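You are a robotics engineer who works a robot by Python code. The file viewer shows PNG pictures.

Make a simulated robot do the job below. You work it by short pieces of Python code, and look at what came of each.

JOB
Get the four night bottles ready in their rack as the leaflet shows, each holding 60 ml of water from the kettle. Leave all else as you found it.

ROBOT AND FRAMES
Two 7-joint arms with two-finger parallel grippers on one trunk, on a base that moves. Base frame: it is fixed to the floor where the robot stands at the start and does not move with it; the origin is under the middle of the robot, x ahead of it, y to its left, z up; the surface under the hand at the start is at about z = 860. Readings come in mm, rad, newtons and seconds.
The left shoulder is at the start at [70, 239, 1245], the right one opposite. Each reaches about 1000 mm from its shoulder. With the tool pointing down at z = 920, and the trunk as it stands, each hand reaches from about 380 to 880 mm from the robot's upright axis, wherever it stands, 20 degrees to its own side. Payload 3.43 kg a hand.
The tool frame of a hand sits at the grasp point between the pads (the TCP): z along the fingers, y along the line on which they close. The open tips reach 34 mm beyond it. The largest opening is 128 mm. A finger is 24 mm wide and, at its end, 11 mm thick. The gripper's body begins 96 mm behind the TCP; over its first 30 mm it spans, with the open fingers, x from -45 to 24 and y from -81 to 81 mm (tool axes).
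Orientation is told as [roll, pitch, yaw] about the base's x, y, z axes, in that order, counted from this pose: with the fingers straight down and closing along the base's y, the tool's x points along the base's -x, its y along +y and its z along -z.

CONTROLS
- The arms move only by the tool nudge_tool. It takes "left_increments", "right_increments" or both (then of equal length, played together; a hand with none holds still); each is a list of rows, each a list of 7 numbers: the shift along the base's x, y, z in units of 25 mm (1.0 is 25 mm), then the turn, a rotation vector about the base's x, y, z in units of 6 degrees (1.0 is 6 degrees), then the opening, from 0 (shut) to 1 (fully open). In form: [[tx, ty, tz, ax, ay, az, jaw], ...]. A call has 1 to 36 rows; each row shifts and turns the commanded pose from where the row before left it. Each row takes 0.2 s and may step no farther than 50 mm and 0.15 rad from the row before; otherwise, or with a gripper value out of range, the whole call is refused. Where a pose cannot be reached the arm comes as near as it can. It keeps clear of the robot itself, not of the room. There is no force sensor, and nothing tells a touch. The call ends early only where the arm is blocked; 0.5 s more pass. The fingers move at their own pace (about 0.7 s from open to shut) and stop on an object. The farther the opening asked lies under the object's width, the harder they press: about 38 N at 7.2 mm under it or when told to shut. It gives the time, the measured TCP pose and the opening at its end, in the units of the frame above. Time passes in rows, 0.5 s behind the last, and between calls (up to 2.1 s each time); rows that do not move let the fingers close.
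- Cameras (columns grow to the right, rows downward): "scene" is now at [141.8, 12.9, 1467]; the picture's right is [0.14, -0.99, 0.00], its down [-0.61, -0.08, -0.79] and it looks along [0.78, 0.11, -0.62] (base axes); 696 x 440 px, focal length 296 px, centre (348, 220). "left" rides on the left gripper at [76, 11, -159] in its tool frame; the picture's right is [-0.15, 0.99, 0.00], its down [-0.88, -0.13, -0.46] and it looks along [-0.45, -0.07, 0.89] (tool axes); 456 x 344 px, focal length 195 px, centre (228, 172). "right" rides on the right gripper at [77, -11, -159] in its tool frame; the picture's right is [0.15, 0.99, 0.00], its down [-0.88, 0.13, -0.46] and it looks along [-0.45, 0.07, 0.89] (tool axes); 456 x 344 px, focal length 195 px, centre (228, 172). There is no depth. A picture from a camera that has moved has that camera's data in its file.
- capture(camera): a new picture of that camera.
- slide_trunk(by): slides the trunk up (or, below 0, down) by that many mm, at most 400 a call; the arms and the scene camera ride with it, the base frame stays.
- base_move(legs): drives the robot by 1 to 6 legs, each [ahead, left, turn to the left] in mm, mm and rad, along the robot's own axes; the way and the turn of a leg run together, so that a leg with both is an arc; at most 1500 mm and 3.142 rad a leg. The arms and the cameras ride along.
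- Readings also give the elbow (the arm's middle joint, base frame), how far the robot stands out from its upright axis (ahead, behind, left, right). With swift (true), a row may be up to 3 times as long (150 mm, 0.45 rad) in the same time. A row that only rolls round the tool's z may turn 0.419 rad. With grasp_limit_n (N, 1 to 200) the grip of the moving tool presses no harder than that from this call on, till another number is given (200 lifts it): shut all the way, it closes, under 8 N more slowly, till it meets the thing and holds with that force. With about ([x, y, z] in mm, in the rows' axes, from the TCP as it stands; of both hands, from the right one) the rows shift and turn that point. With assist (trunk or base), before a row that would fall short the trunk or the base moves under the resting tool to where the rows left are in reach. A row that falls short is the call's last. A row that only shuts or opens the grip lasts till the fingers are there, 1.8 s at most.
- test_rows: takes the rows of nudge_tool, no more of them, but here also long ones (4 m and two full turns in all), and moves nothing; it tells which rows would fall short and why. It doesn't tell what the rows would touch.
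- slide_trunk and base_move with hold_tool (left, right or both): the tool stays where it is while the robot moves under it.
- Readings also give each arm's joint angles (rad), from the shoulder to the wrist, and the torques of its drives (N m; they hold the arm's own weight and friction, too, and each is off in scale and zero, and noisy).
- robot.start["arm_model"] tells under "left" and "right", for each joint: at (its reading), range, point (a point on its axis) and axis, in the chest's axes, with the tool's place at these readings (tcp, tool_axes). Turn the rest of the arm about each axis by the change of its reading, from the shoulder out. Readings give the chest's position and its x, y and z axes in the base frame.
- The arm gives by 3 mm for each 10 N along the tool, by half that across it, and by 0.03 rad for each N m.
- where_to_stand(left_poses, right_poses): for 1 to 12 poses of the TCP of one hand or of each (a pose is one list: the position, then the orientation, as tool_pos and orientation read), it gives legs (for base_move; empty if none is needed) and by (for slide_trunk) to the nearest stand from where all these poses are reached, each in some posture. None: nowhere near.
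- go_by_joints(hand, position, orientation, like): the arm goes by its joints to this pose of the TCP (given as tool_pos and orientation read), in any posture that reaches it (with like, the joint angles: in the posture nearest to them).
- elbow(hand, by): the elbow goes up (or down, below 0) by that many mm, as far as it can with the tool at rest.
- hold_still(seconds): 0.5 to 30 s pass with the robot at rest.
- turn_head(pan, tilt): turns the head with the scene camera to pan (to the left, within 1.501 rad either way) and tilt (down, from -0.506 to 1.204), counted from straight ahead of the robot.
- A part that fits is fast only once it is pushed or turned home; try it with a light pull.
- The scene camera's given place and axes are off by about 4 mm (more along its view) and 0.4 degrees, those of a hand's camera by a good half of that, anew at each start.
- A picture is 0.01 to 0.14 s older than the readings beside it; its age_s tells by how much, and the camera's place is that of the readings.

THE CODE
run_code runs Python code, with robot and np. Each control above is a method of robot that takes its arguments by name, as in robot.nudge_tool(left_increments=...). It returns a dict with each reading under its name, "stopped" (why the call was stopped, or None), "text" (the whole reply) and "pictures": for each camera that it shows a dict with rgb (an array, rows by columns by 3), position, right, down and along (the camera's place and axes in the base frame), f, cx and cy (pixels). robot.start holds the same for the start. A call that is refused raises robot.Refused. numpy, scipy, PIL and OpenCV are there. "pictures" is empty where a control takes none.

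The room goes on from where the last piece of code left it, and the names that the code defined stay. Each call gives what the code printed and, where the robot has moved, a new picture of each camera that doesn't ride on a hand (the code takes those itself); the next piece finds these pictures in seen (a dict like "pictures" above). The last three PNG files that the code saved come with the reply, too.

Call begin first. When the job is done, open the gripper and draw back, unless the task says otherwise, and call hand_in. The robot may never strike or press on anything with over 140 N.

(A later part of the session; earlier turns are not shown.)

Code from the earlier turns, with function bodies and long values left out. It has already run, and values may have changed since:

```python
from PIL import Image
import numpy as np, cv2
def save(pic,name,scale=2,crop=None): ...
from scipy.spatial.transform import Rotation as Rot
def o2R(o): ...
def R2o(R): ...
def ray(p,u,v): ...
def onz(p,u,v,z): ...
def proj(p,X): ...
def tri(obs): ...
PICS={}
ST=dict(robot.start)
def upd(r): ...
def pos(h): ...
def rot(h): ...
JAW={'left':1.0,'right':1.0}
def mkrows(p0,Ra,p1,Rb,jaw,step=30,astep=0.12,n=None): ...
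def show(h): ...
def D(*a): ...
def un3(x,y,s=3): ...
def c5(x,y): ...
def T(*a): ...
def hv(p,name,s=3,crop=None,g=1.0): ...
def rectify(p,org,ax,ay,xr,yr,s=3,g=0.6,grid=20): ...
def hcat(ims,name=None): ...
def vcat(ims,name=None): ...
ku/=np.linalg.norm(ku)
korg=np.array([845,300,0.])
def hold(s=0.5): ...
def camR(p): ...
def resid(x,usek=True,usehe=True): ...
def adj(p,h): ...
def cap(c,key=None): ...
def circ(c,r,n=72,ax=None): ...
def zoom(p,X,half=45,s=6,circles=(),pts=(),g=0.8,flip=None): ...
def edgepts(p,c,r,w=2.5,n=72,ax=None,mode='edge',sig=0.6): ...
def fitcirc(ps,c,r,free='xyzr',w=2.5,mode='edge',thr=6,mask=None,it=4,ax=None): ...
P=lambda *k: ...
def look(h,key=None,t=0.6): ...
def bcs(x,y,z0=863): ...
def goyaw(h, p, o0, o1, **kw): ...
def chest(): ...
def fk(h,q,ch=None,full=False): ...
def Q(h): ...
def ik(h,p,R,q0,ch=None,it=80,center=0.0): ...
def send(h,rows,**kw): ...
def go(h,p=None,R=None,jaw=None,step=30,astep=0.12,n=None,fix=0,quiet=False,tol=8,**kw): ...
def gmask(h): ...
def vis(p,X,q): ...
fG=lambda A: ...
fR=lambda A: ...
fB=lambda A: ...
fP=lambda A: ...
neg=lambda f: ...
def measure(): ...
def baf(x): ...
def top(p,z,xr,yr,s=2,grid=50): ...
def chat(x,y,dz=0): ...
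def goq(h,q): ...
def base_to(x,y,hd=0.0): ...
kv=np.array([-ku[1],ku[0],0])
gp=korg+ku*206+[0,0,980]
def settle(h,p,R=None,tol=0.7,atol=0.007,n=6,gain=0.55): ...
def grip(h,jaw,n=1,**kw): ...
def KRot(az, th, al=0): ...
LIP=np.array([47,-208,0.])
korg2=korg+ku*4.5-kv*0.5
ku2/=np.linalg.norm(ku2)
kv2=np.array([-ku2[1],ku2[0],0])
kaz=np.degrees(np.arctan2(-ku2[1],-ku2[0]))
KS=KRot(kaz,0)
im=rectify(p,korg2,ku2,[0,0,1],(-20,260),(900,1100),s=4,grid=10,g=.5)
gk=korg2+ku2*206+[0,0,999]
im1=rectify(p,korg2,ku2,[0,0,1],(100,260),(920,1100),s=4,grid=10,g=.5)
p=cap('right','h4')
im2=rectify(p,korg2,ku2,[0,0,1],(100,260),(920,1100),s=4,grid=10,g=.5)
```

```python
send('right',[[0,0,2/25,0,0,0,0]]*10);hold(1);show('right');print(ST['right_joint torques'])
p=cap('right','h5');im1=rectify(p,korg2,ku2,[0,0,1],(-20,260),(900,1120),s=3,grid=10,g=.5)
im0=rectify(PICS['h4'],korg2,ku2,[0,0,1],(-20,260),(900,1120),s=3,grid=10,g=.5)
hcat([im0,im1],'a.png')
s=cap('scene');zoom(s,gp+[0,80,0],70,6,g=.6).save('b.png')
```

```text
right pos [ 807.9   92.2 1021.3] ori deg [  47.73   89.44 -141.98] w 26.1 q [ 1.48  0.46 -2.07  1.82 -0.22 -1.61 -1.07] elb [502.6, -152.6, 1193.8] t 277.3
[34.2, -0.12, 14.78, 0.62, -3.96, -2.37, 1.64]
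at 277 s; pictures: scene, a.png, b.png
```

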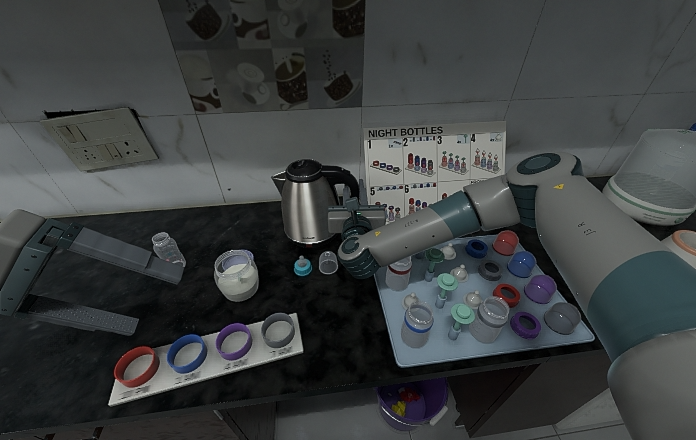

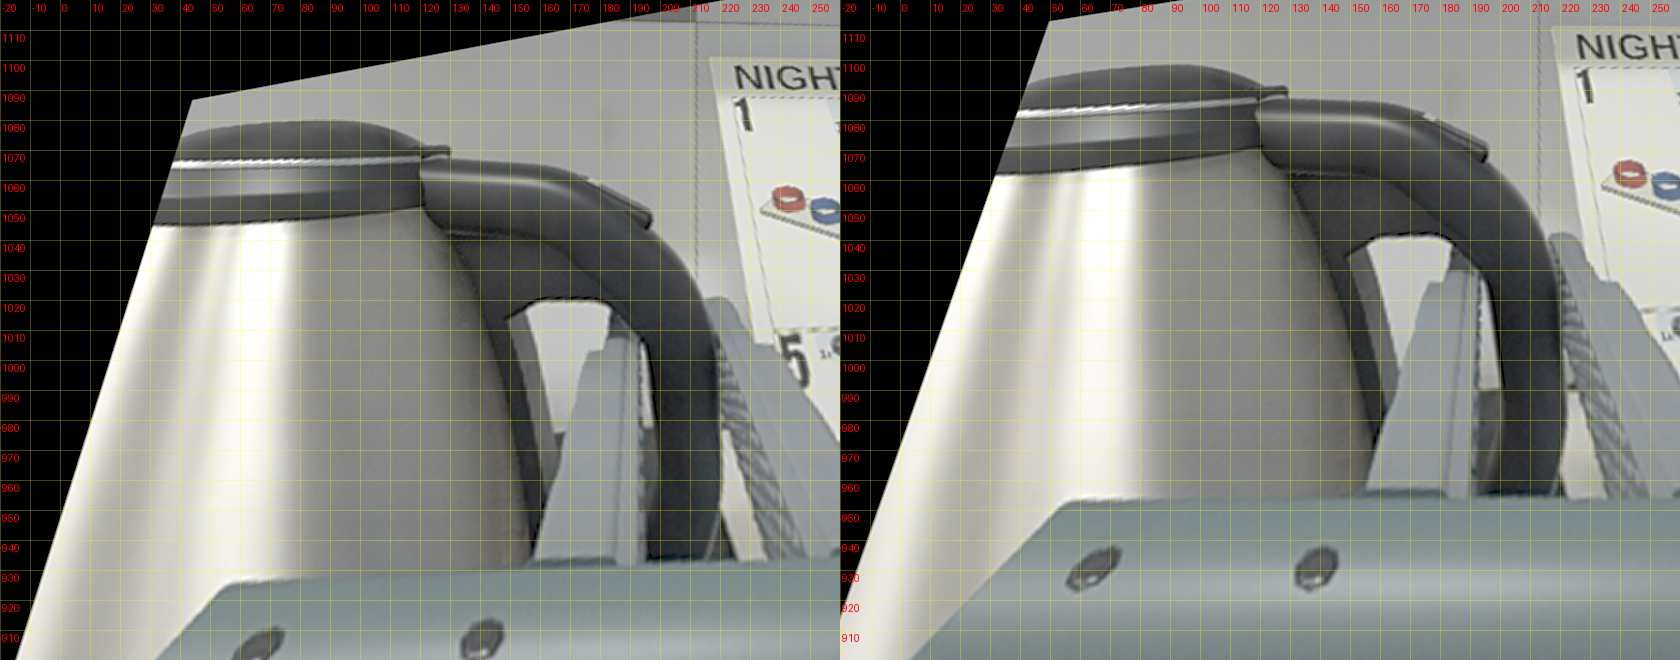

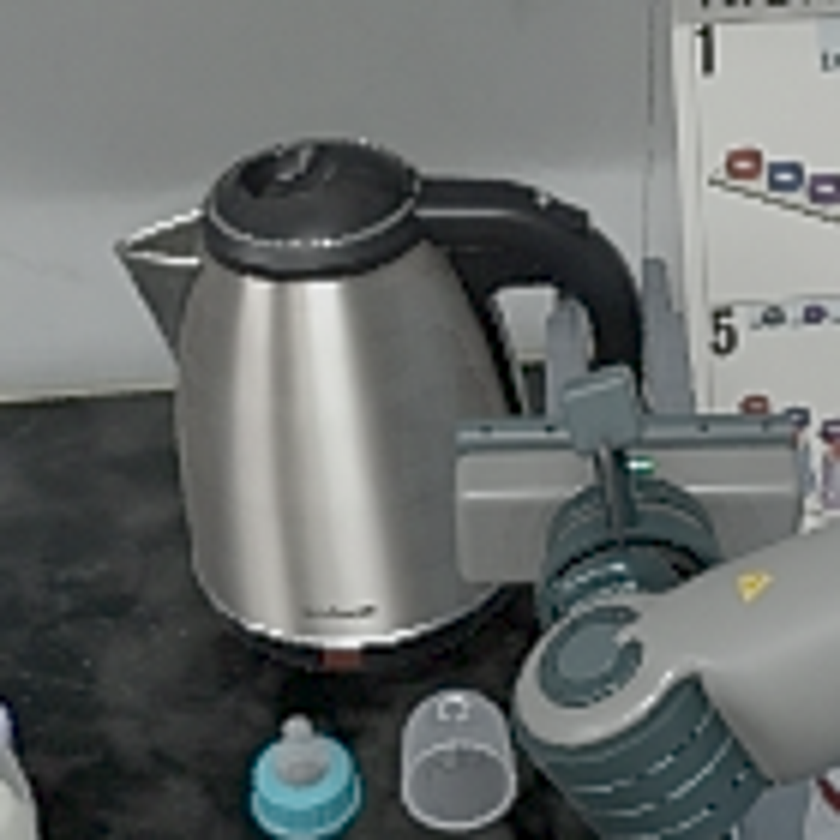

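```python
def kshift(pa,pb,box=(20,20,215,170)):
    x0,y0,x1,y1=box
    f=lambda p:cv2.GaussianBlur(cv2.cvtColor(p['rgb'],cv2.COLOR_RGB2GRAY).astype(np.float32),(0,0),1)[y0:y1,x0:x1]
    return cv2.phaseCorrelate(f(pa),f(pb))
for i in range(2):
    hold(4);p=cap('right','h6');print(ST['right_grip_width'],pos('right'),ST['right_joint torques'],kshift(PICS['h5'],p))
d=np.abs(PICS['h5']['rgb'].astype(int)-p['rgb'].astype(int)).clip(0,60)*4
hcat([Image.fromarray(p['rgb']).resize((912,688)),Image.fromarray(d.astype(np.uint8)).resize((912,688))],'a.png')
```

```text
26.1 [ 807.7   92.3 1020.5] [35.05, -0.37, 14.76, -0.09, -4.06, -2.12, 1.67] ((-0.025388212481118444, 0.013266170638004837), 0.991212851079305)
26.1 [ 807.7   92.3 1020.5] [34.62, -0.17, 14.71, -0.05, -3.98, -2.26, 1.67] ((-0.029539103534844457, 0.02181407716606998), 0.9838343414306641)
at 285 s; pictures: scene, a.png
```

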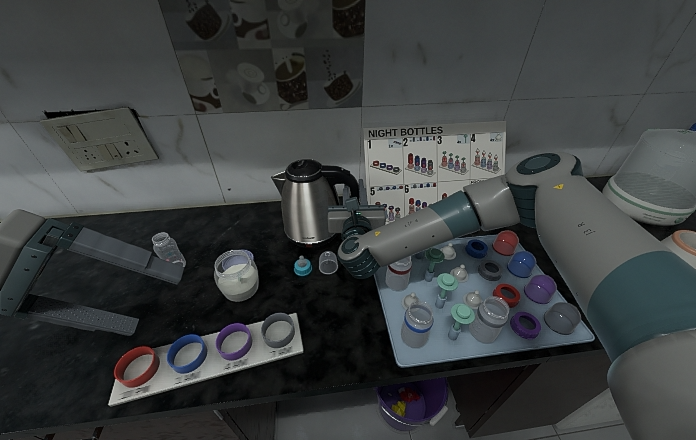

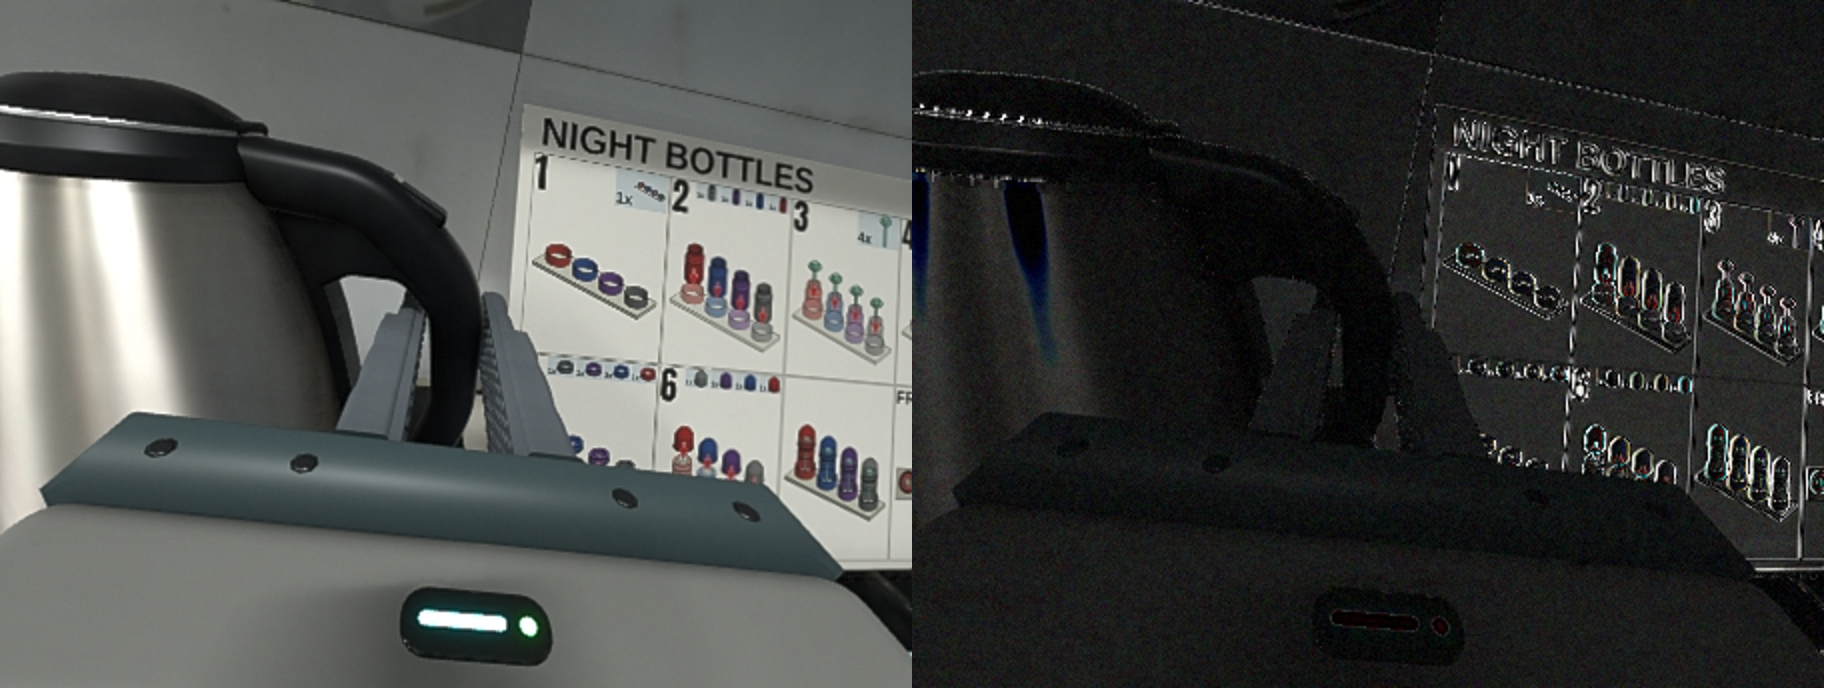

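```python
def srows(p0,Ra,p1,Rb,jaw,v=15,w=3.0,about=None,nmin=4):
    about=np.zeros(3) if about is None else np.asarray(about,float)
    a0=p0+Ra@about; a1=np.asarray(p1,float)+Rb@about; rv=Rot.from_matrix(Rb@Ra.T).as_rotvec()
    n=int(max(nmin,np.ceil(1.5*max(np.linalg.norm(a1-a0)/v,np.degrees(np.linalg.norm(rv))/w))))
    if n>36: raise ValueError('too long %d'%n)
    t=np.arange(n+1)/n; s_=3*t**2-2*t**3; rows=[]; pp=p0
    for i in range(1,n+1):
        R=Rot.from_rotvec(rv*s_[i]).as_matrix()@Ra; p=a0+(a1-a0)*s_[i]-R@about
        rows.append(list((p-pp)/25)+list(np.degrees(rv*(s_[i]-s_[i-1]))/6)+[jaw]); pp=p
    return rows
def smove(h,p=None,R=None,v=20,w=4.0,about=None,quiet=False,tol=10):
    p=pos(h) if p is None else np.asarray(p,float); R=rot(h) if R is None else R
    r=send(h,srows(pos(h),rot(h),p,R,JAW[h],v,w,about))
    if r['stopped'] or np.linalg.norm(p-pos(h))>tol:
        show(h); raise RuntimeError('did not arrive %s'%p)
    if not quiet: show(h)
smove('right',pos('right')+[-20,0,130],KRot(kaz,12),v=12)
smove('right',[680,20,1170],KRot(95,15),v=14,w=2)
p=look('right','h7');print(ST['right_grip_width'],ST['right_joint torques'],kshift(PICS['h5'],p,(60,60,215,170)))
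def simpath(b,dz,az,q,ths=(15,30,45,60,70,80),lipxy=(545,-450)):
    for th in ths:
        R=KRot(az,th); lip=np.array([*lipxy,max(990,900+185*np.cos(np.radians(th)))]); tp=lip-R@LIP
        q,e=ik('right',tp,R,q,chat(*b,dz));pts=fk('right',q,chat(*b,dz),True)[2];print(b,az,th,tp.round(),q,round(e,1),'elb',pts[3].round(),'wr',pts[5].round())
for b,dz,az in(((0,-240),180,125),((0,-330),180,125),((0,-400),100,115)):
    simpath(b,dz,az,[1.5,0.9,-1.9,1.9,-1.0,-0.7,-0.8])
```

```text
right pos [ 788.1   93.8 1147.8] ori deg [ 90.81  78.38 -98.72] w 26.2 q [ 1.74  0.5  -2.08  2.02 -0.02 -1.66 -1.32] elb [492.8, -167.9, 1297.7] t 289.2
right pos [ 678.8   17.5 1171.2] ori deg [ 89.67  75.06 -85.2 ] w 26.2 q [ 1.84  0.91 -2.18  2.43 -0.26 -1.42 -1.45] elb [380.9, -309.4, 1304.6] t 292.7
26.2 [26.46, -2.99, 14.37, 1.15, -3.84, -1.63, 1.34] ((-0.0958783579523299, -0.039565608949040154), 0.798476474583149)
(0, -240) 125 15 [ 667. -625. 1087.] [ 1.2   1.12 -2.05  1.54 -1.85 -0.8  -0.21] 0.0 elb [ 262. -853. 1334.] wr [ 474. -760. 1087.]
(0, -240) 125 30 [ 662. -617. 1124.] [ 1.24  1.18 -2.01  1.65 -1.84 -0.72 -0.5 ] 0.0 elb [ 245. -865. 1350.] wr [ 468. -752. 1124.]
(0, -240) 125 45 [ 648. -598. 1145.] [ 1.24  1.22 -1.96  1.77 -1.77 -0.65 -0.87] 0.0 elb [ 231. -872. 1356.] wr [ 455. -733. 1145.]
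(0, -240) 125 60 [ 628. -569. 1149.] [ 1.2   1.23 -1.92  1.88 -1.65 -0.63 -1.3 ] 0.0 elb [ 225. -874. 1352.] wr [ 435. -704. 1149.]
(0, -240) 125 70 [ 611. -544. 1169.] [ 1.2   1.25 -1.89  1.99 -1.51 -0.61 -1.64] 0.0 elb [ 217. -878. 1356.] wr [ 418. -680. 1169.]
(0, -240) 125 80 [ 592. -518. 1187.] [ 1.2   1.26 -1.89  2.11 -1.35 -0.61 -2.  ] 0.0 elb [ 215. -879. 1358.] wr [ 399. -653. 1187.]
(0, -330) 125 15 [ 667. -625. 1087.] [ 1.19  1.03 -2.03  1.69 -1.59 -0.76 -0.52] 0.0 elb [ 291. -923. 1321.] wr [ 474. -760. 1087.]
(0, -330) 125 30 [ 662. -617. 1124.] [ 1.24  1.08 -2.01  1.8  -1.52 -0.7  -0.86] 0.0 elb [ 280. -934. 1338.] wr [ 468. -752. 1124.]
(0, -330) 125 45 [ 648. -598. 1145.] [ 1.26  1.1  -2.    1.9  -1.41 -0.68 -1.25] 0.0 elb [ 276. -938. 1345.] wr [ 455. -733. 1145.]
(0, -330) 125 60 [ 628. -569. 1149.] [ 1.26  1.08 -2.01  1.99 -1.29 -0.72 -1.67] 0.0 elb [ 281. -935. 1343.] wr [ 435. -704. 1149.]
(0, -330) 125 70 [ 611. -544. 1169.] [ 1.29  1.08 -2.03  2.09 -1.17 -0.75 -1.99] 0.0 elb [ 285. -934. 1349.] wr [ 418. -680. 1169.]
(0, -330) 125 80 [ 592. -518. 1187.] [ 1.33  1.05 -2.06  2.19 -1.05 -0.82 -2.3 ] 0.0 elb [ 296. -928. 1354.] wr [ 399. -653. 1187.]
(0, -400) 115 15 [ 635. -643. 1087.] [ 1.34  1.04 -2.09  2.09 -0.99 -0.92 -1.13] 0.0 elb [ 298. -996. 1274.] wr [ 421. -743. 1087.]
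(0, -400) 115 30 [ 631. -635. 1124.] [ 1.44  1.05 -2.14  2.17 -0.9  -0.93 -1.45] 0.0 elb [ 300. -999. 1298.] wr [ 417. -734. 1124.]
(0, -400) 115 45 [ 621. -613. 1145.] [ 1.52  1.02 -2.19  2.24 -0.81 -1.   -1.77] 0.0 elb [ 315. -991. 1313.] wr [ 407. -713. 1145.]
(0, -400) 115 60 [ 606. -581. 1149.] [ 1.55  0.93 -2.24  2.3  -0.76 -1.13 -2.08] 0.0 elb [ 344. -969. 1319.] wr [ 392. -681. 1149.]
(0, -400) 115 70 [ 594. -555. 1169.] [ 1.6   0.87 -2.26  2.37 -0.68 -1.23 -2.3 ] 0.0 elb [ 366. -950. 1332.] wr [ 380. -654. 1169.]
(0, -400) 115 80 [ 580. -525. 1187.] [ 1.63  0.77 -2.27  2.44 -0.61 -1.35 -2.51] 0.0 elb [ 394. -921. 1346.] wr [ 366. -624. 1187.]
at 293 s; pictures: scene
```

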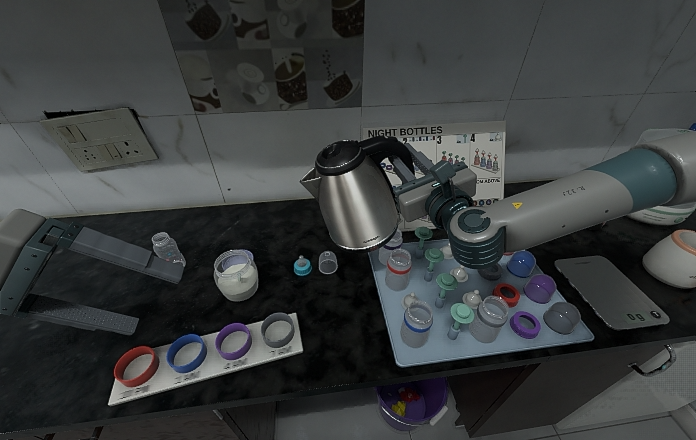

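```python
go('left',[520,560,1130],D(0,0,0),quiet=True)
upd(robot.turn_head(pan=-1.1,tilt=0.95));a=cap('scene','R1')
upd(robot.turn_head(pan=-1.2,tilt=0.3));b=cap('scene','R2')
def sv(p,s=1.3,g=.7): 
    im=Image.fromarray((255*(p['rgb']/255.)**g).astype(np.uint8));return im.resize((int(im.width*s),int(im.height*s)),Image.LANCZOS)
hcat([sv(a),sv(b)],'a.png')
upd(robot.turn_head(pan=-0.2,tilt=0.7))
sv(PICS['cr5'],2).save('b.png')
```

```text
at 301 s; pictures: scene, a.png, b.png
```

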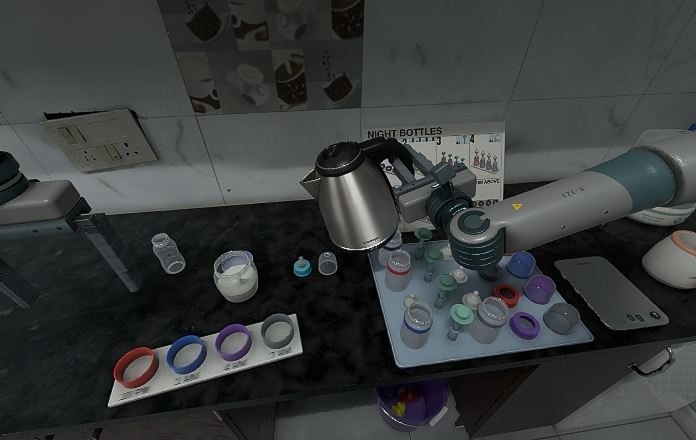

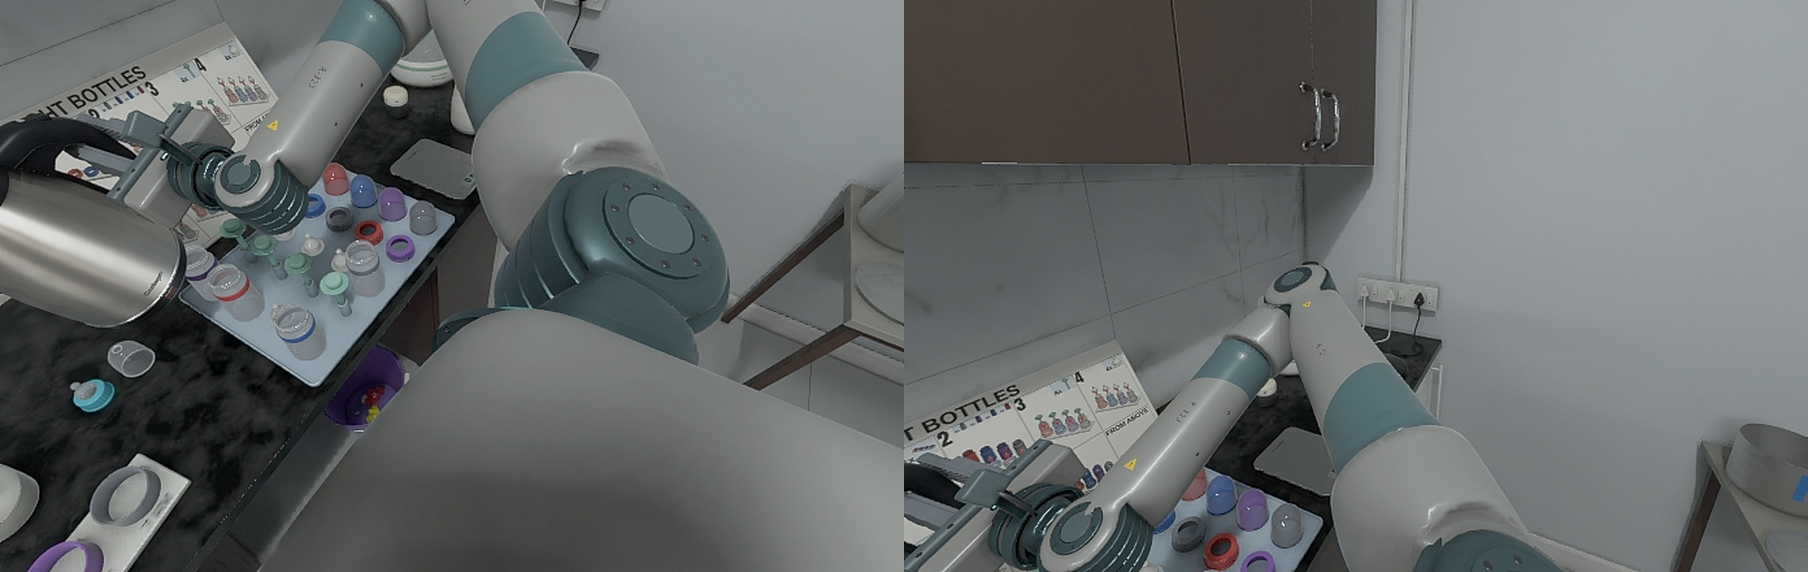

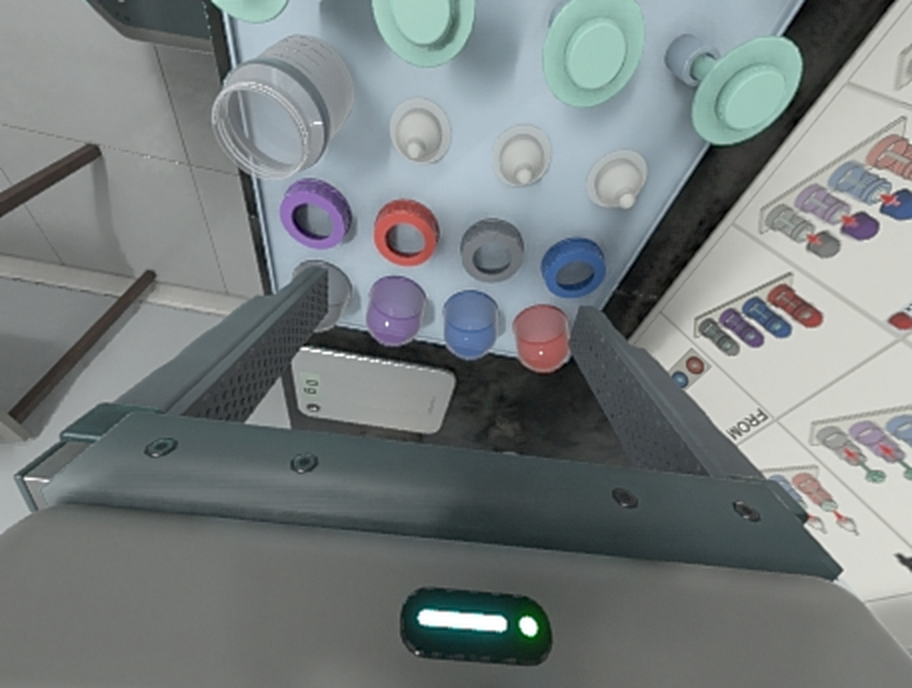

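```python
p=PICS['cr5'];print('legs',onz(p,47,76,0),onz(p,75,137,0),'wall foot',onz(p,110,143,0))
p=PICS['R1'];print('legs',onz(p,727/1.3,321/1.3,0),onz(p,745/1.3,388/1.3,0))
print('table corner',tri([(PICS['R1'],848/1.3,186/1.3),(PICS['cr5'],12,218)]))
p=PICS['R2'];print('counter corner',onz(p,(1441-904)/1.3,340/1.3,860))
s1=PICS['s1'];print('steriliser top',tri([(s1,597,165),(PICS['home_scene'],690,160)]))
```

```text
legs [-525.39 -648.13    0.  ] [ -558.43 -1114.27     0.  ] wall foot [ -298.61 -1128.07     0.  ]
legs [ -561.74 -1106.6      0.  ] [-648.32 -813.7    -0.  ]
table corner (array([ -513.75, -1138.43,   692.06]), [array([-0.5,  1.4]), array([-0.,  1.])])
counter corner [  308.76 -1224.78   860.  ]
steriliser top (array([  864.02, -1120.55,  1009.57]), [array([-0. , -0.1]), array([-0. ,  0.1])])
at 301 s; pictures: none, as the robot has not moved
```

```python
r=upd(robot.slide_trunk(by=100));print(r['stopped'],ST['right_grip_width'],kshift(PICS['h5'],cap('right'),(60,60,215,170)))
base_to(0,-40);print(ST['right_grip_width'],kshift(PICS['h5'],cap('right'),(60,60,215,170)))
base_to(0,-330);print(ST['right_grip_width'],kshift(PICS['h5'],cap('right'),(60,60,215,170)))
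show('left');show('right')
upd(robot.turn_head(pan=-0.1,tilt=0.8))
```

```text
None 26.2 ((-0.09074971894604289, -0.005447655910700178), 0.7705341751376787)
base [2.7, -40.6, -0.003] None 
26.2 ((-0.15901873989616888, -0.02813079498332627), 0.8722063507139682)
base [0.8, -342.2, 0.009] None 
26.2 ((-0.14320242803010785, -0.012670169143774501), 0.8037601745128632)
left pos [ 479.1  -29.3 1230.5] ori deg [-0.23  0.17  0.4 ] w 128.2 q [ 2.29  0.99 -2.13  2.15  1.92 -1.42  1.03] elb [273.9, 240.8, 1504.2] t 308.5
right pos [ 644.7 -570.5 1272.5] ori deg [ 89.95  74.89 -84.68] w 26.2 q [ 1.84  0.91 -2.19  2.43 -0.26 -1.43 -1.44] elb [350.0, -901.1, 1406.0] t 308.5
at 310 s; pictures: scene
```

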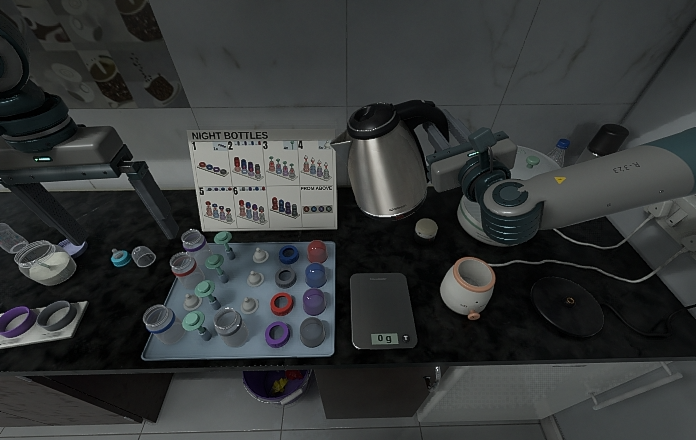

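```python
s=cap('scene','P0')
o,d=ray(s,533,160);print('knob',[o+d*(y-o[1])/d[1] for y in(-860,-890,-920)])
print('warmer top',tri([(s,473,273),(PICS['w1'],*un3(1138,729))]))
print('ster',tri([(s,533,160),(PICS['R1'],1,1)]) if 0 else '')
go('left',[560,-130,1250],D(0,-60,-70))
p=look('left','P1');hv(p,'a.png',3,g=.7)
s=cap('scene','P0');L=pos('right')+rot('right')@LIP;print(L)
hcat([zoom(s,L,20,15,pts=[L],g=.6),zoom(p,L,30,10,pts=[L],g=.6)],'b.png')
```

```text
knob [array([ 707.4 , -860.  , 1134.56]), array([ 740.66, -890.  , 1109.69]), array([ 773.92, -920.  , 1084.82])]
warmer top (array([ 503.04, -677.19,  970.77]), [array([-0.1,  0.1]), array([-0.2,  0. ])])
ster 
left pos [ 559.3 -129.3 1246.6] ori deg [  0.17 -60.16 -70.02] w 128.2 q [ 1.78  1.24 -1.77  2.1   2.21 -0.59 -0.7 ] elb [237.7, 292.3, 1377.8] t 312.9
[ 624.77 -358.21 1262.67]
at 314 s; pictures: scene, a.png, b.png
```

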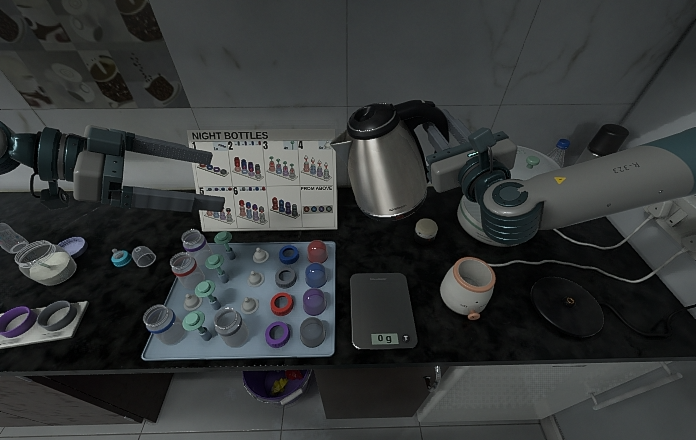

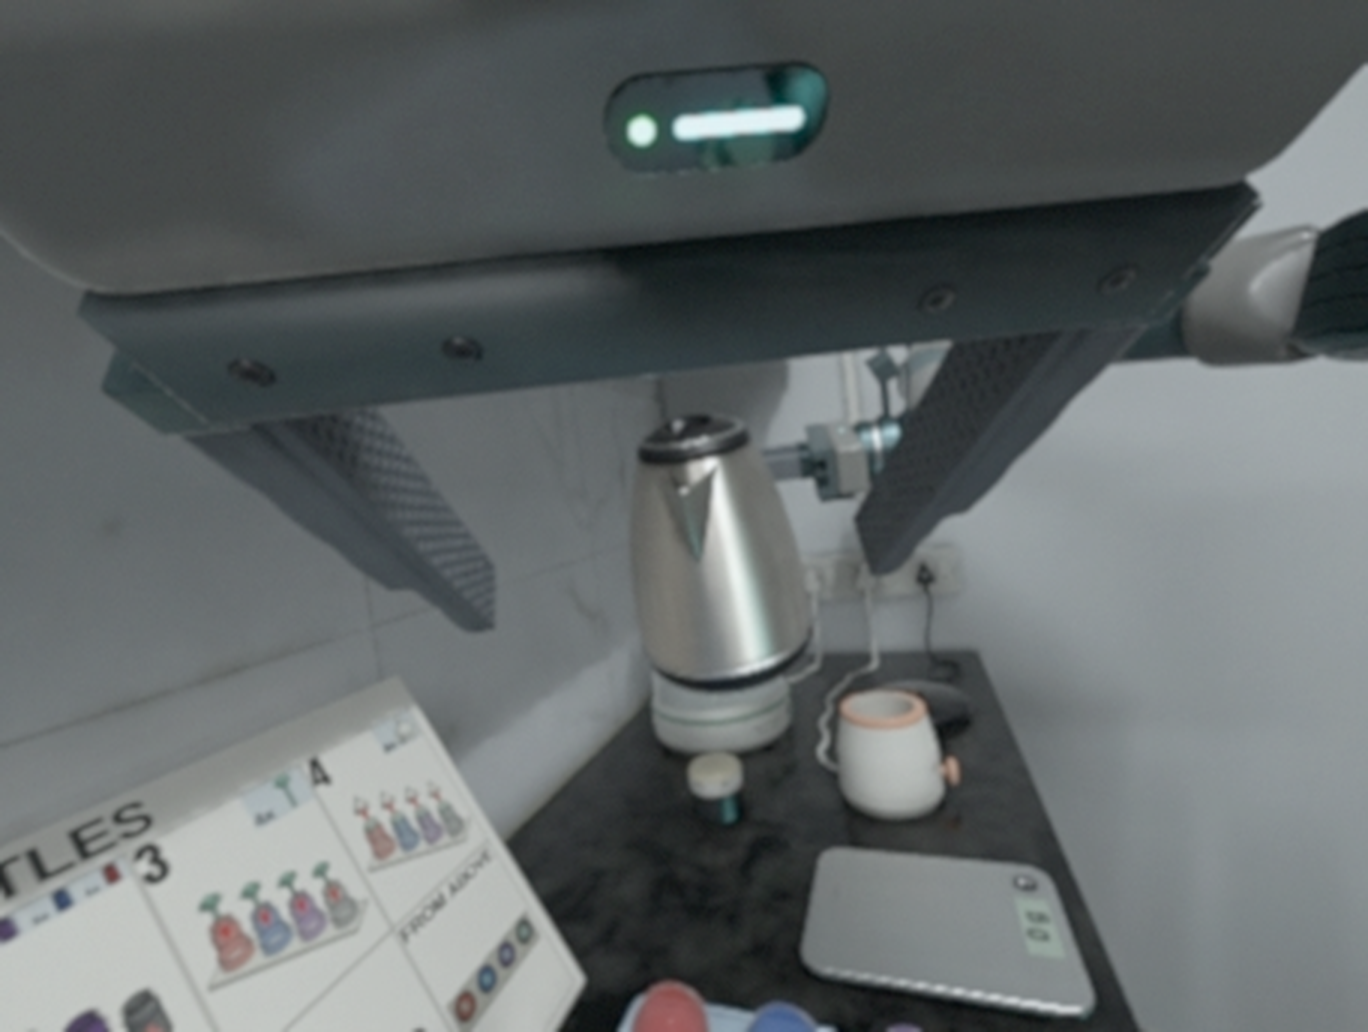

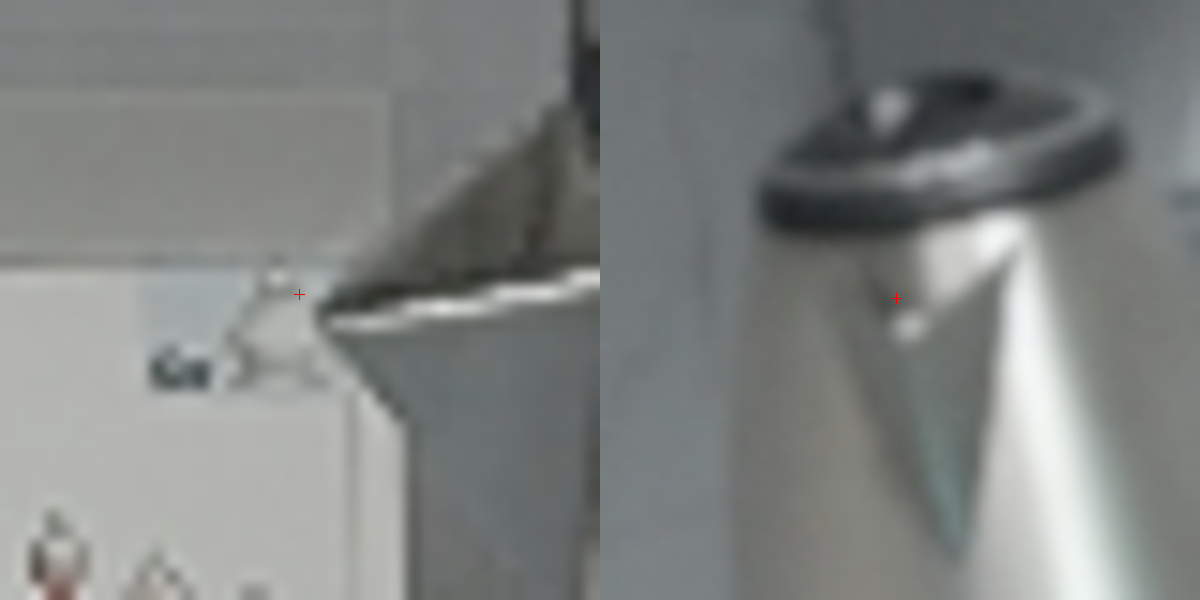

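```python
X,e=tri([(s,*(proj(s,L)+[1.1,1.5])),(p,*(proj(p,L)+[-0.9,-3.5]))]);print(X,e)
LIP=rot('right').T@(X-pos('right'));print('LIP',LIP)
def kpose(lip,az,th): 
    R=KRot(az,th); return np.asarray(lip,float)-R@LIP,R
def lipnow(): return pos('right')+rot('right')@LIP
PARK=kpose([660,-535,1180],130,20)
t=robot.test_rows(right_increments=mkrows(pos('right'),rot('right'),*PARK,0.0));print(t['text'],PARK[0])
q=Q('right')
for s_ in np.linspace(0.2,1,5):
    R=Rot.from_rotvec(Rot.from_matrix(PARK[1]@rot('right').T).as_rotvec()*s_).as_matrix()@rot('right')
    q,e=ik('right',pos('right')+(PARK[0]-pos('right'))*s_,R,q);pts=fk('right',q,full=True)[2];print(q,round(e,1),pts[3],pts[5])
BOT={}
for n,c,ks in(('grey',[447.5,-114.5],('u0','u1','u3','cr1','cr3','cr4','cr6','v2')),('blue',[468.5,33.5],('u0','u1','u3','v1','v2','v3','cr4','cr6')),('red',[611,22.5],('v1','v2','v3','cr0','cr2','cr1','u0')),('purple',[688,17],('v1','cr2','t1','t2','g1','u1'))):
    x,e,m=fitcirc(P(*ks),[*c,955.5],22,'xyzr',mode='bright',thr=8,mask=vis);BOT[n]=x;print(n,x,e,m)
vcat([hcat([zoom(PICS[k],[*BOT[n][:2],925],45,4,circles=[(BOT[n][:3],BOT[n][3]),([*BOT[n][:2],927],28),([*BOT[n][:2],866],27.5)]) for k in ks]) for n,ks in(('grey',('u0','cr1','cr3','v2')),('blue',('u0','v1','v2','v3')),('red',('v1','cr0','cr2','v3')),('purple',('v1','cr2','t1','t2')))],'a.png')
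```

```text
[ 625.51 -360.43 1256.67] [array([0.2, 1.1]), array([0.6, 0.7])]
LIP [  40.62 -207.35    0.53]
every row is in reach [ 793.77 -695.24 1212.75]
[ 1.85  1.01 -2.23  2.28 -0.4  -1.1  -1.38] 0.0 [ 321.66 -928.35 1398.37] [ 444.51 -646.04 1258.64]
[ 1.83  1.08 -2.22  2.13 -0.58 -0.8  -1.26] 0.0 [ 298.64 -945.03 1387.31] [ 481.97 -698.34 1246.42]
[ 1.75  1.12 -2.13  1.94 -0.88 -0.54 -1.  ] 0.0 [ 287.85 -953.   1368.02] [ 522.65 -749.53 1234.7 ]
[ 1.58  1.13 -1.92  1.72 -1.53 -0.35 -0.42] 0.0 [ 288.06 -953.26 1337.94] [ 566.41 -799.21 1223.5 ]
[ 1.66  1.04 -2.1   1.46 -2.1  -0.53  0.22] 0.0 [ 318.24 -934.29 1353.49] [ 613.03 -847.01 1212.82]
grey [ 449.18 -114.86  955.09   22.43] 0.4419534104597069 491
blue [468.38  33.95 957.9   22.49] 0.4790285785321623 472
red [611.97  23.54 955.21  22.33] 0.37551614366518693 397
purple [689.1   19.   956.71  22.61] 0.426523716053035 276
at 314 s; pictures: scene, a.png
```

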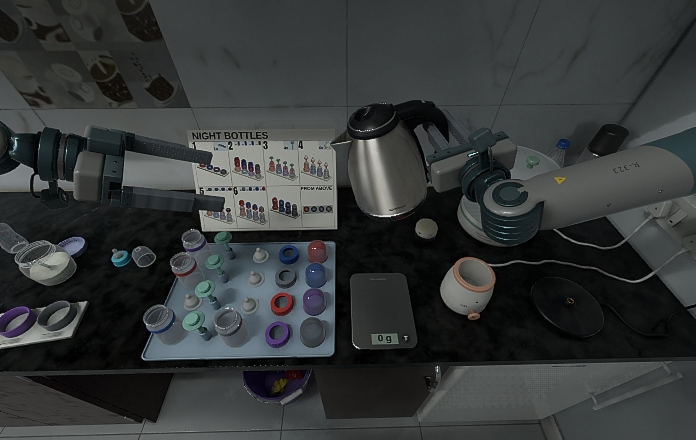

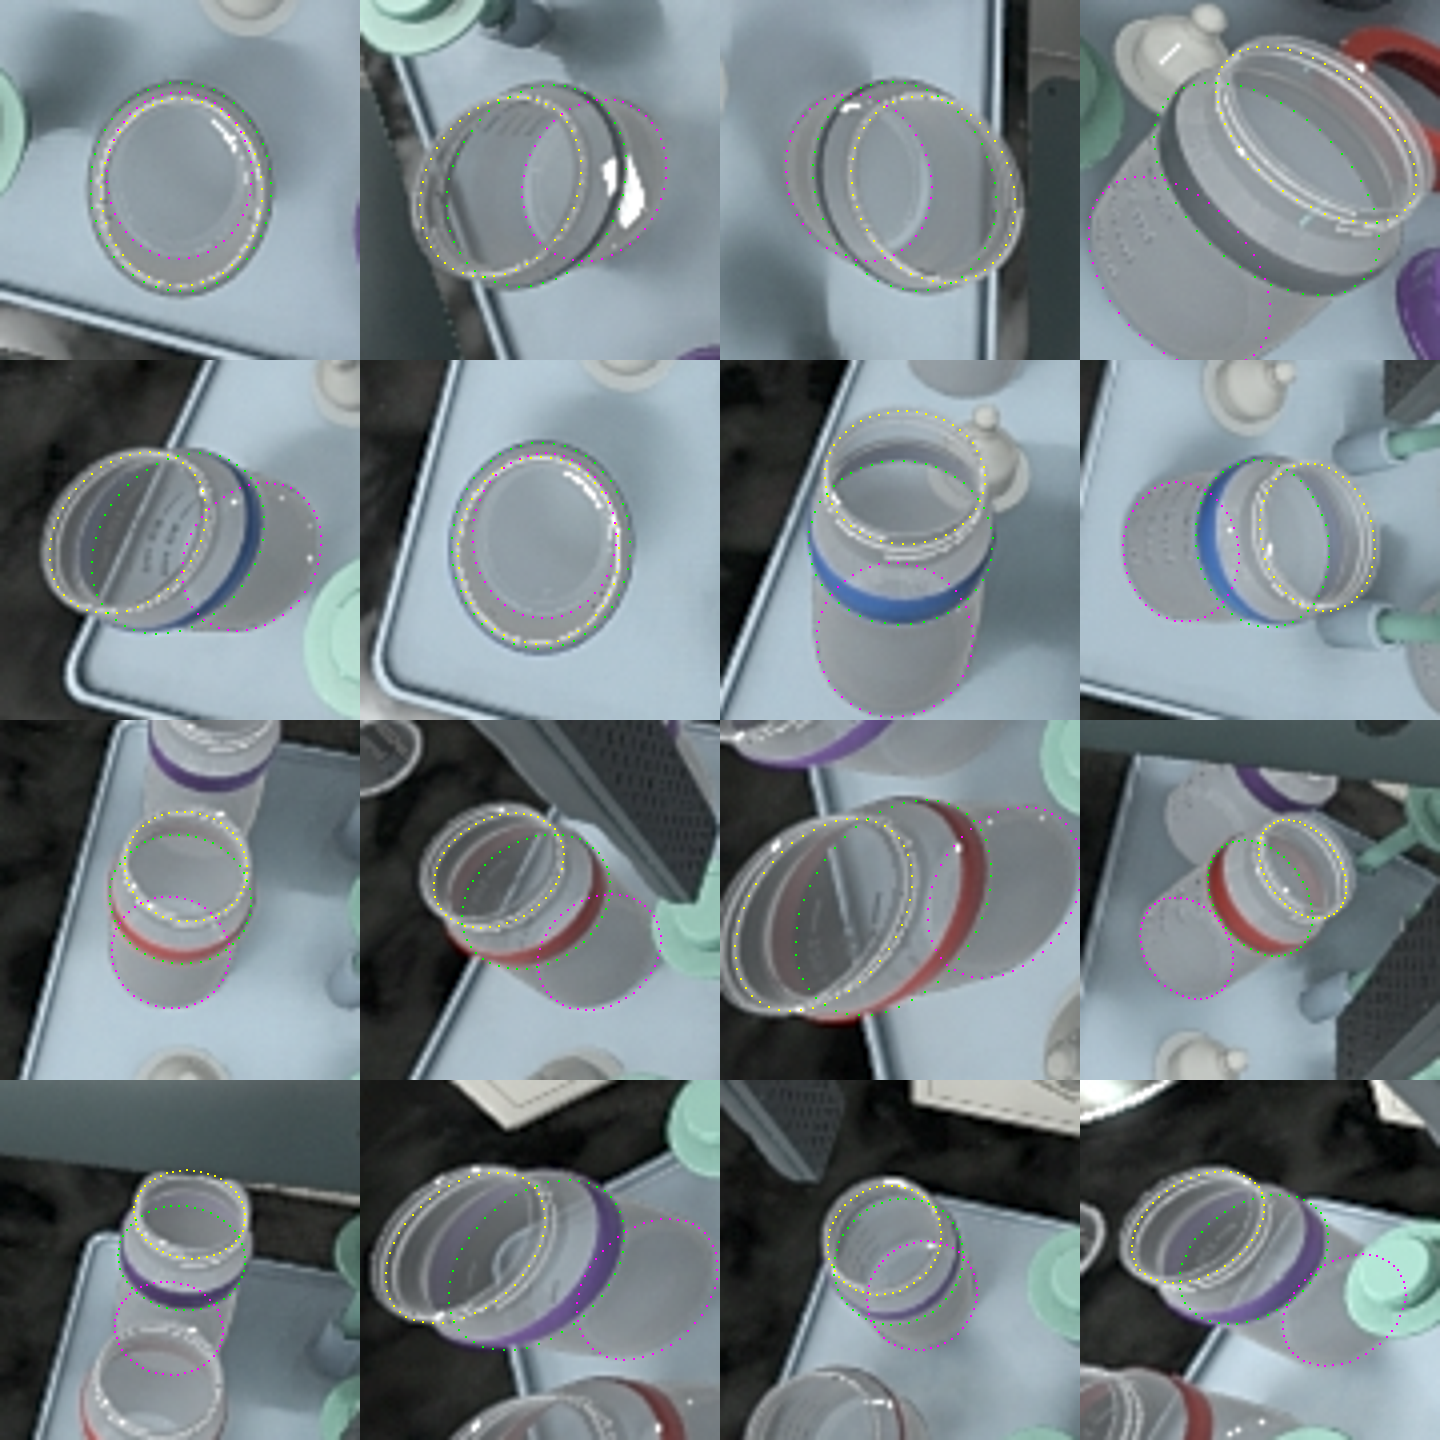

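```python
PARK=kpose([625,-570,1200],118,20)
go('left',[500,-100,1150],D(0,0,-90),quiet=True)
smove('right',*PARK,v=12,w=1.5);print(fk('right',Q('right'),full=True)[2][[3,5]],ST['right_grip_width'])
LY=D(0,0,-90)
b=BOT['grey']
go('left',[b[0],b[1],1030],LY,jaw=0.68);settle('left',[b[0],b[1],1030],LY);show('left')
p=look('left');zoom(p,[b[0],b[1],930],60,6,circles=[([b[0],b[1],957.5],22.4),([b[0],b[1],927],28),([b[0],b[1],866],27.5)]).save('a.png')
```

```text
right pos [ 720.9 -753.2 1232.2] ori deg [ 90.24  70.02 -62.05] w 26.2 q [ 1.55  1.32 -1.86  1.81 -1.6  -0.3  -0.4 ] elb [211.3, -983.9, 1339.8] t 322.6
[[ 212.55 -988.05 1335.08]
 [ 510.27 -862.76 1235.21]] 26.2
left pos [ 446.  -110.1 1029.6] ori deg [ -0.23  -0.11 -90.01] w 87.1 q [ 1.83  0.8  -2.18  2.3   1.42 -1.13 -0.1 ] elb [378.2, 194.0, 1413.4] t 324.9
left pos [ 449.3 -115.2 1029.9] ori deg [ -0.06   0.17 -89.95] w 87.1 q [ 1.83  0.79 -2.18  2.29  1.42 -1.14 -0.09] elb [384.2, 184.1, 1413.6] t 328.0
at 329 s; pictures: scene, a.png
```

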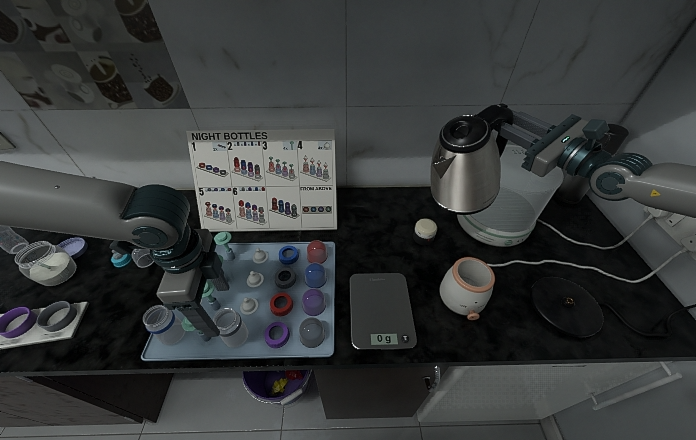

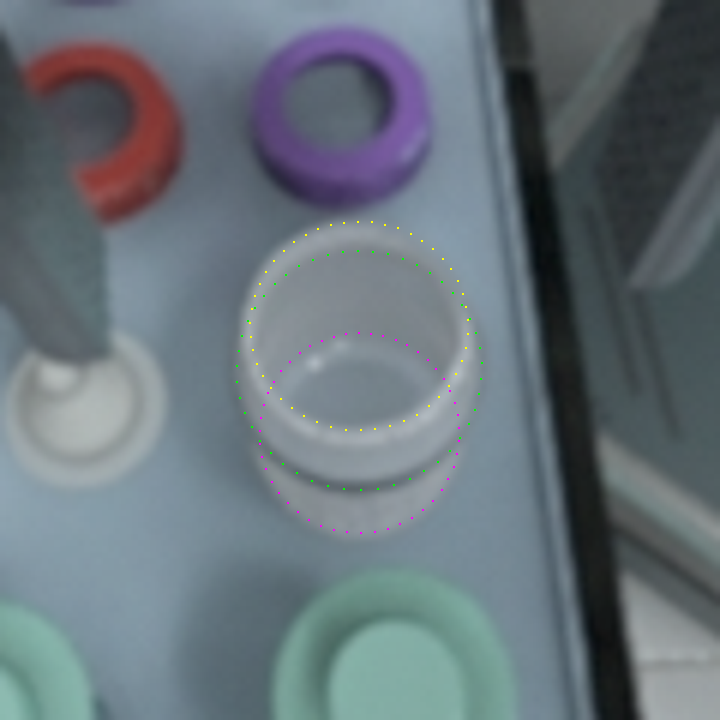

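```python
def pickb(n,R=None,z=937,jaw=0.58):
    R=LY if R is None else R
    b=BOT[n];h='left'
    go(h,[b[0],b[1],1000],R,jaw=jaw,step=12,quiet=True);settle(h,[b[0],b[1],1000],R,tol=1.2)
    go(h,[b[0],b[1],z],R,step=10,quiet=True);settle(h,[b[0],b[1],z],R);show(h)
    grip(h,0.47);grip(h,0.385,2);hold(0.5);show(h)
    return pos(h),rot(h)
G=pickb('grey');pa=cap('left')
smove('left',pos('left')+[0,0,115],LY,v=15)
p=look('left','hb_grey')
def held(h,G,c,r): 
    # circle c (world at the grasp) carried with the tool
    A=rot(h)@G[1].T; return (pos(h)+A@(np.array(c,float)-G[0]),r,A@[0,0,1])
b=BOT['grey'];cs=[([b[0],b[1],957.5],22.4),([b[0],b[1],927],28),([b[0],b[1],866],27.5)]
hcat([zoom(pa,[228,150],70,5,circles=cs),zoom(p,[228,150],70,5,circles=[held('left',G,*c) for c in cs])],'a.png')
```

```text
left pos [ 449.4 -116.   937.1] ori deg [ -0.11   0.17 -89.9 ] w 74.1 q [ 1.58  0.77 -2.16  2.2   1.2  -1.1  -0.06] elb [395.3, 178.2, 1337.6] t 335.8
left width 60.2
left width 54.6
left pos [ 449.1 -115.6  937.8] ori deg [  0.23  -0.23 -90.07] w 54.6 q [ 1.58  0.77 -2.16  2.2   1.2  -1.1  -0.06] elb [397.7, 179.4, 1335.7] t 338.1
left pos [ 446.6 -114.3 1052.4] ori deg [ -0.29   0.46 -89.95] w 54.6 q [ 1.79  0.83 -2.06  2.31  1.46 -1.24 -0.11] elb [374.8, 195.2, 1405.5] t 340.9
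at 342 s; pictures: scene, a.png
```

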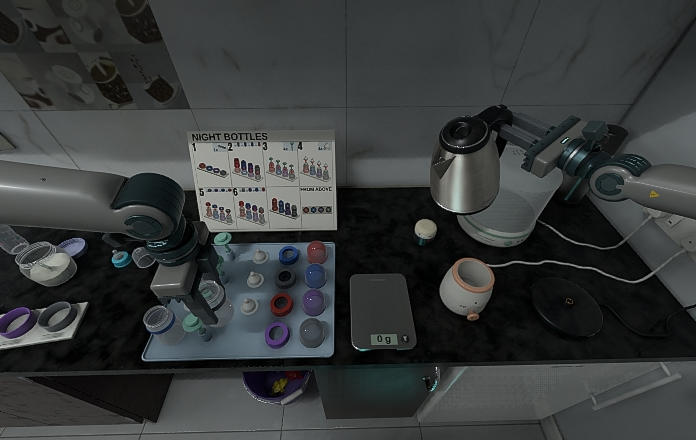

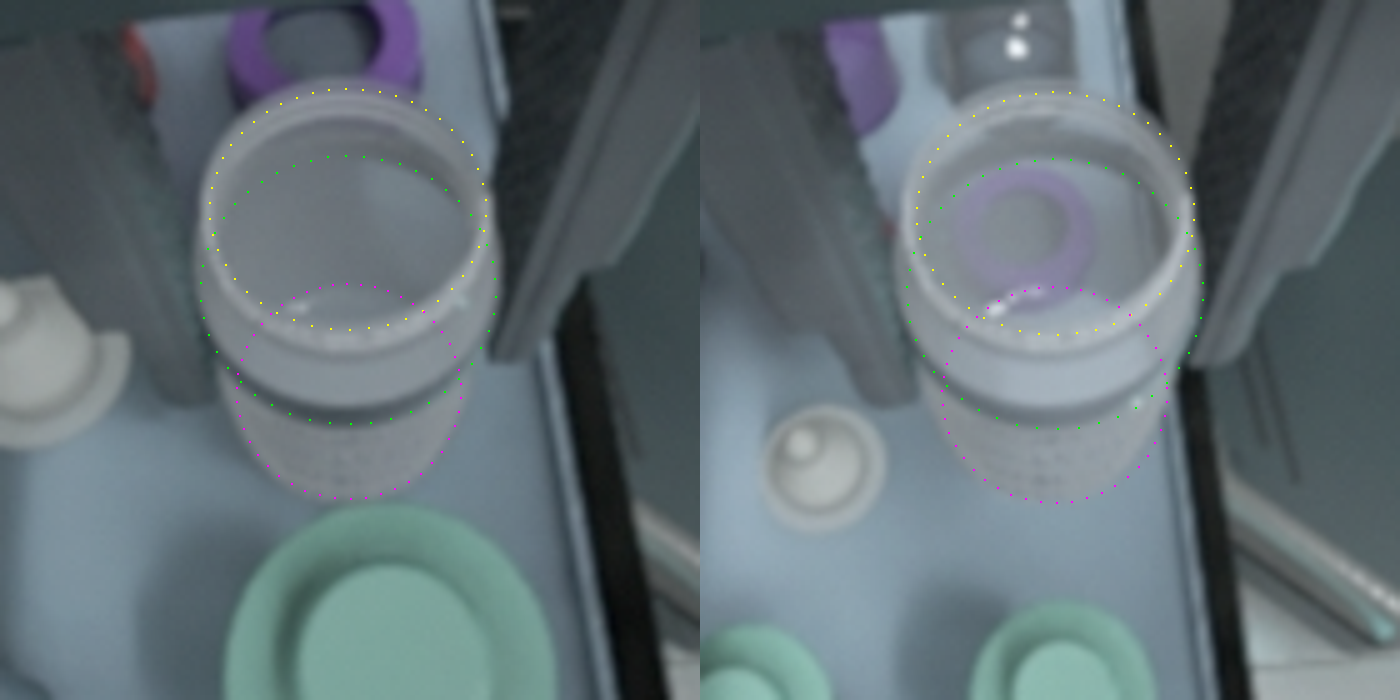

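```python
for k,p_ in list(PICS.items())+[('pa',pa)]:
    if 'tp' in p_ and k in('pa','hb_grey','cl0','cl1','cl3','cl5','P1','cr0','cr1','cr4','h4','h5','h7','g5','g6'):
        raw=p_['raw'];print(k,p_['tR'].T@(raw['position']-p_['tp']),np.degrees(Rot.from_matrix(p_['tR'].T@camR(raw)).as_rotvec()))
SC=np.array([540.,-452])
smove('left',[SC[0],SC[1],1030],LY,v=25)
smove('left',[SC[0],SC[1],962],LY,v=10)
s=cap('scene');zoom(s,[480,-460,900],60,6,g=.7).save('a.png')
```

```text
cr0 [  77.44  -10.78 -157.4 ] [-22.32 -19.38  80.  ]
cr1 [  76.64  -12.11 -158.07] [-22.31 -19.24  80.  ]
cr4 [  74.54   -9.68 -158.65] [-22.39 -19.26  79.98]
cl0 [  77.08   11.61 -159.01] [-20.1  -23.37  96.31]
cl1 [  76.56   11.35 -158.18] [-20.02 -23.24  96.4 ]
cl3 [  77.81   11.67 -157.24] [-20.   -23.23  96.34]
cl5 [  75.5    11.   -157.96] [-20.11 -23.11  96.36]
g5 [  76.22  -11.45 -159.17] [-22.4  -19.41  79.94]
g6 [  75.92  -11.91 -157.71] [-22.24 -19.31  79.98]
h4 [  75.98  -11.24 -160.79] [-22.27 -19.29  79.95]
h5 [  74.84  -12.11 -159.61] [-22.55 -19.07  80.04]
h7 [  76.44  -11.43 -159.21] [-22.28 -19.28  79.87]
P1 [  76.82   11.07 -159.03] [-20.14 -23.28  96.4 ]
hb_grey [  76.55   12.87 -157.26] [-20.06 -23.27  96.41]
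pa [  77.58   12.04 -157.66] [-19.94 -23.33  96.31]
left pos [ 542.8 -452.  1029.7] ori deg [  0.23  -0.23 -89.9 ] w 54.6 q [ 1.64  0.   -1.89  1.59  1.63 -1.24 -0.01] elb [496.5, -131.6, 1374.5] t 346.4
left pos [ 540.1 -453.4  961.5] ori deg [  0.06  -0.11 -89.95] w 54.6 q [ 1.55 -0.02 -1.96  1.54  1.55 -1.18 -0.01] elb [495.9, -139.9, 1329.0] t 348.8
at 349 s; pictures: scene, a.png
```

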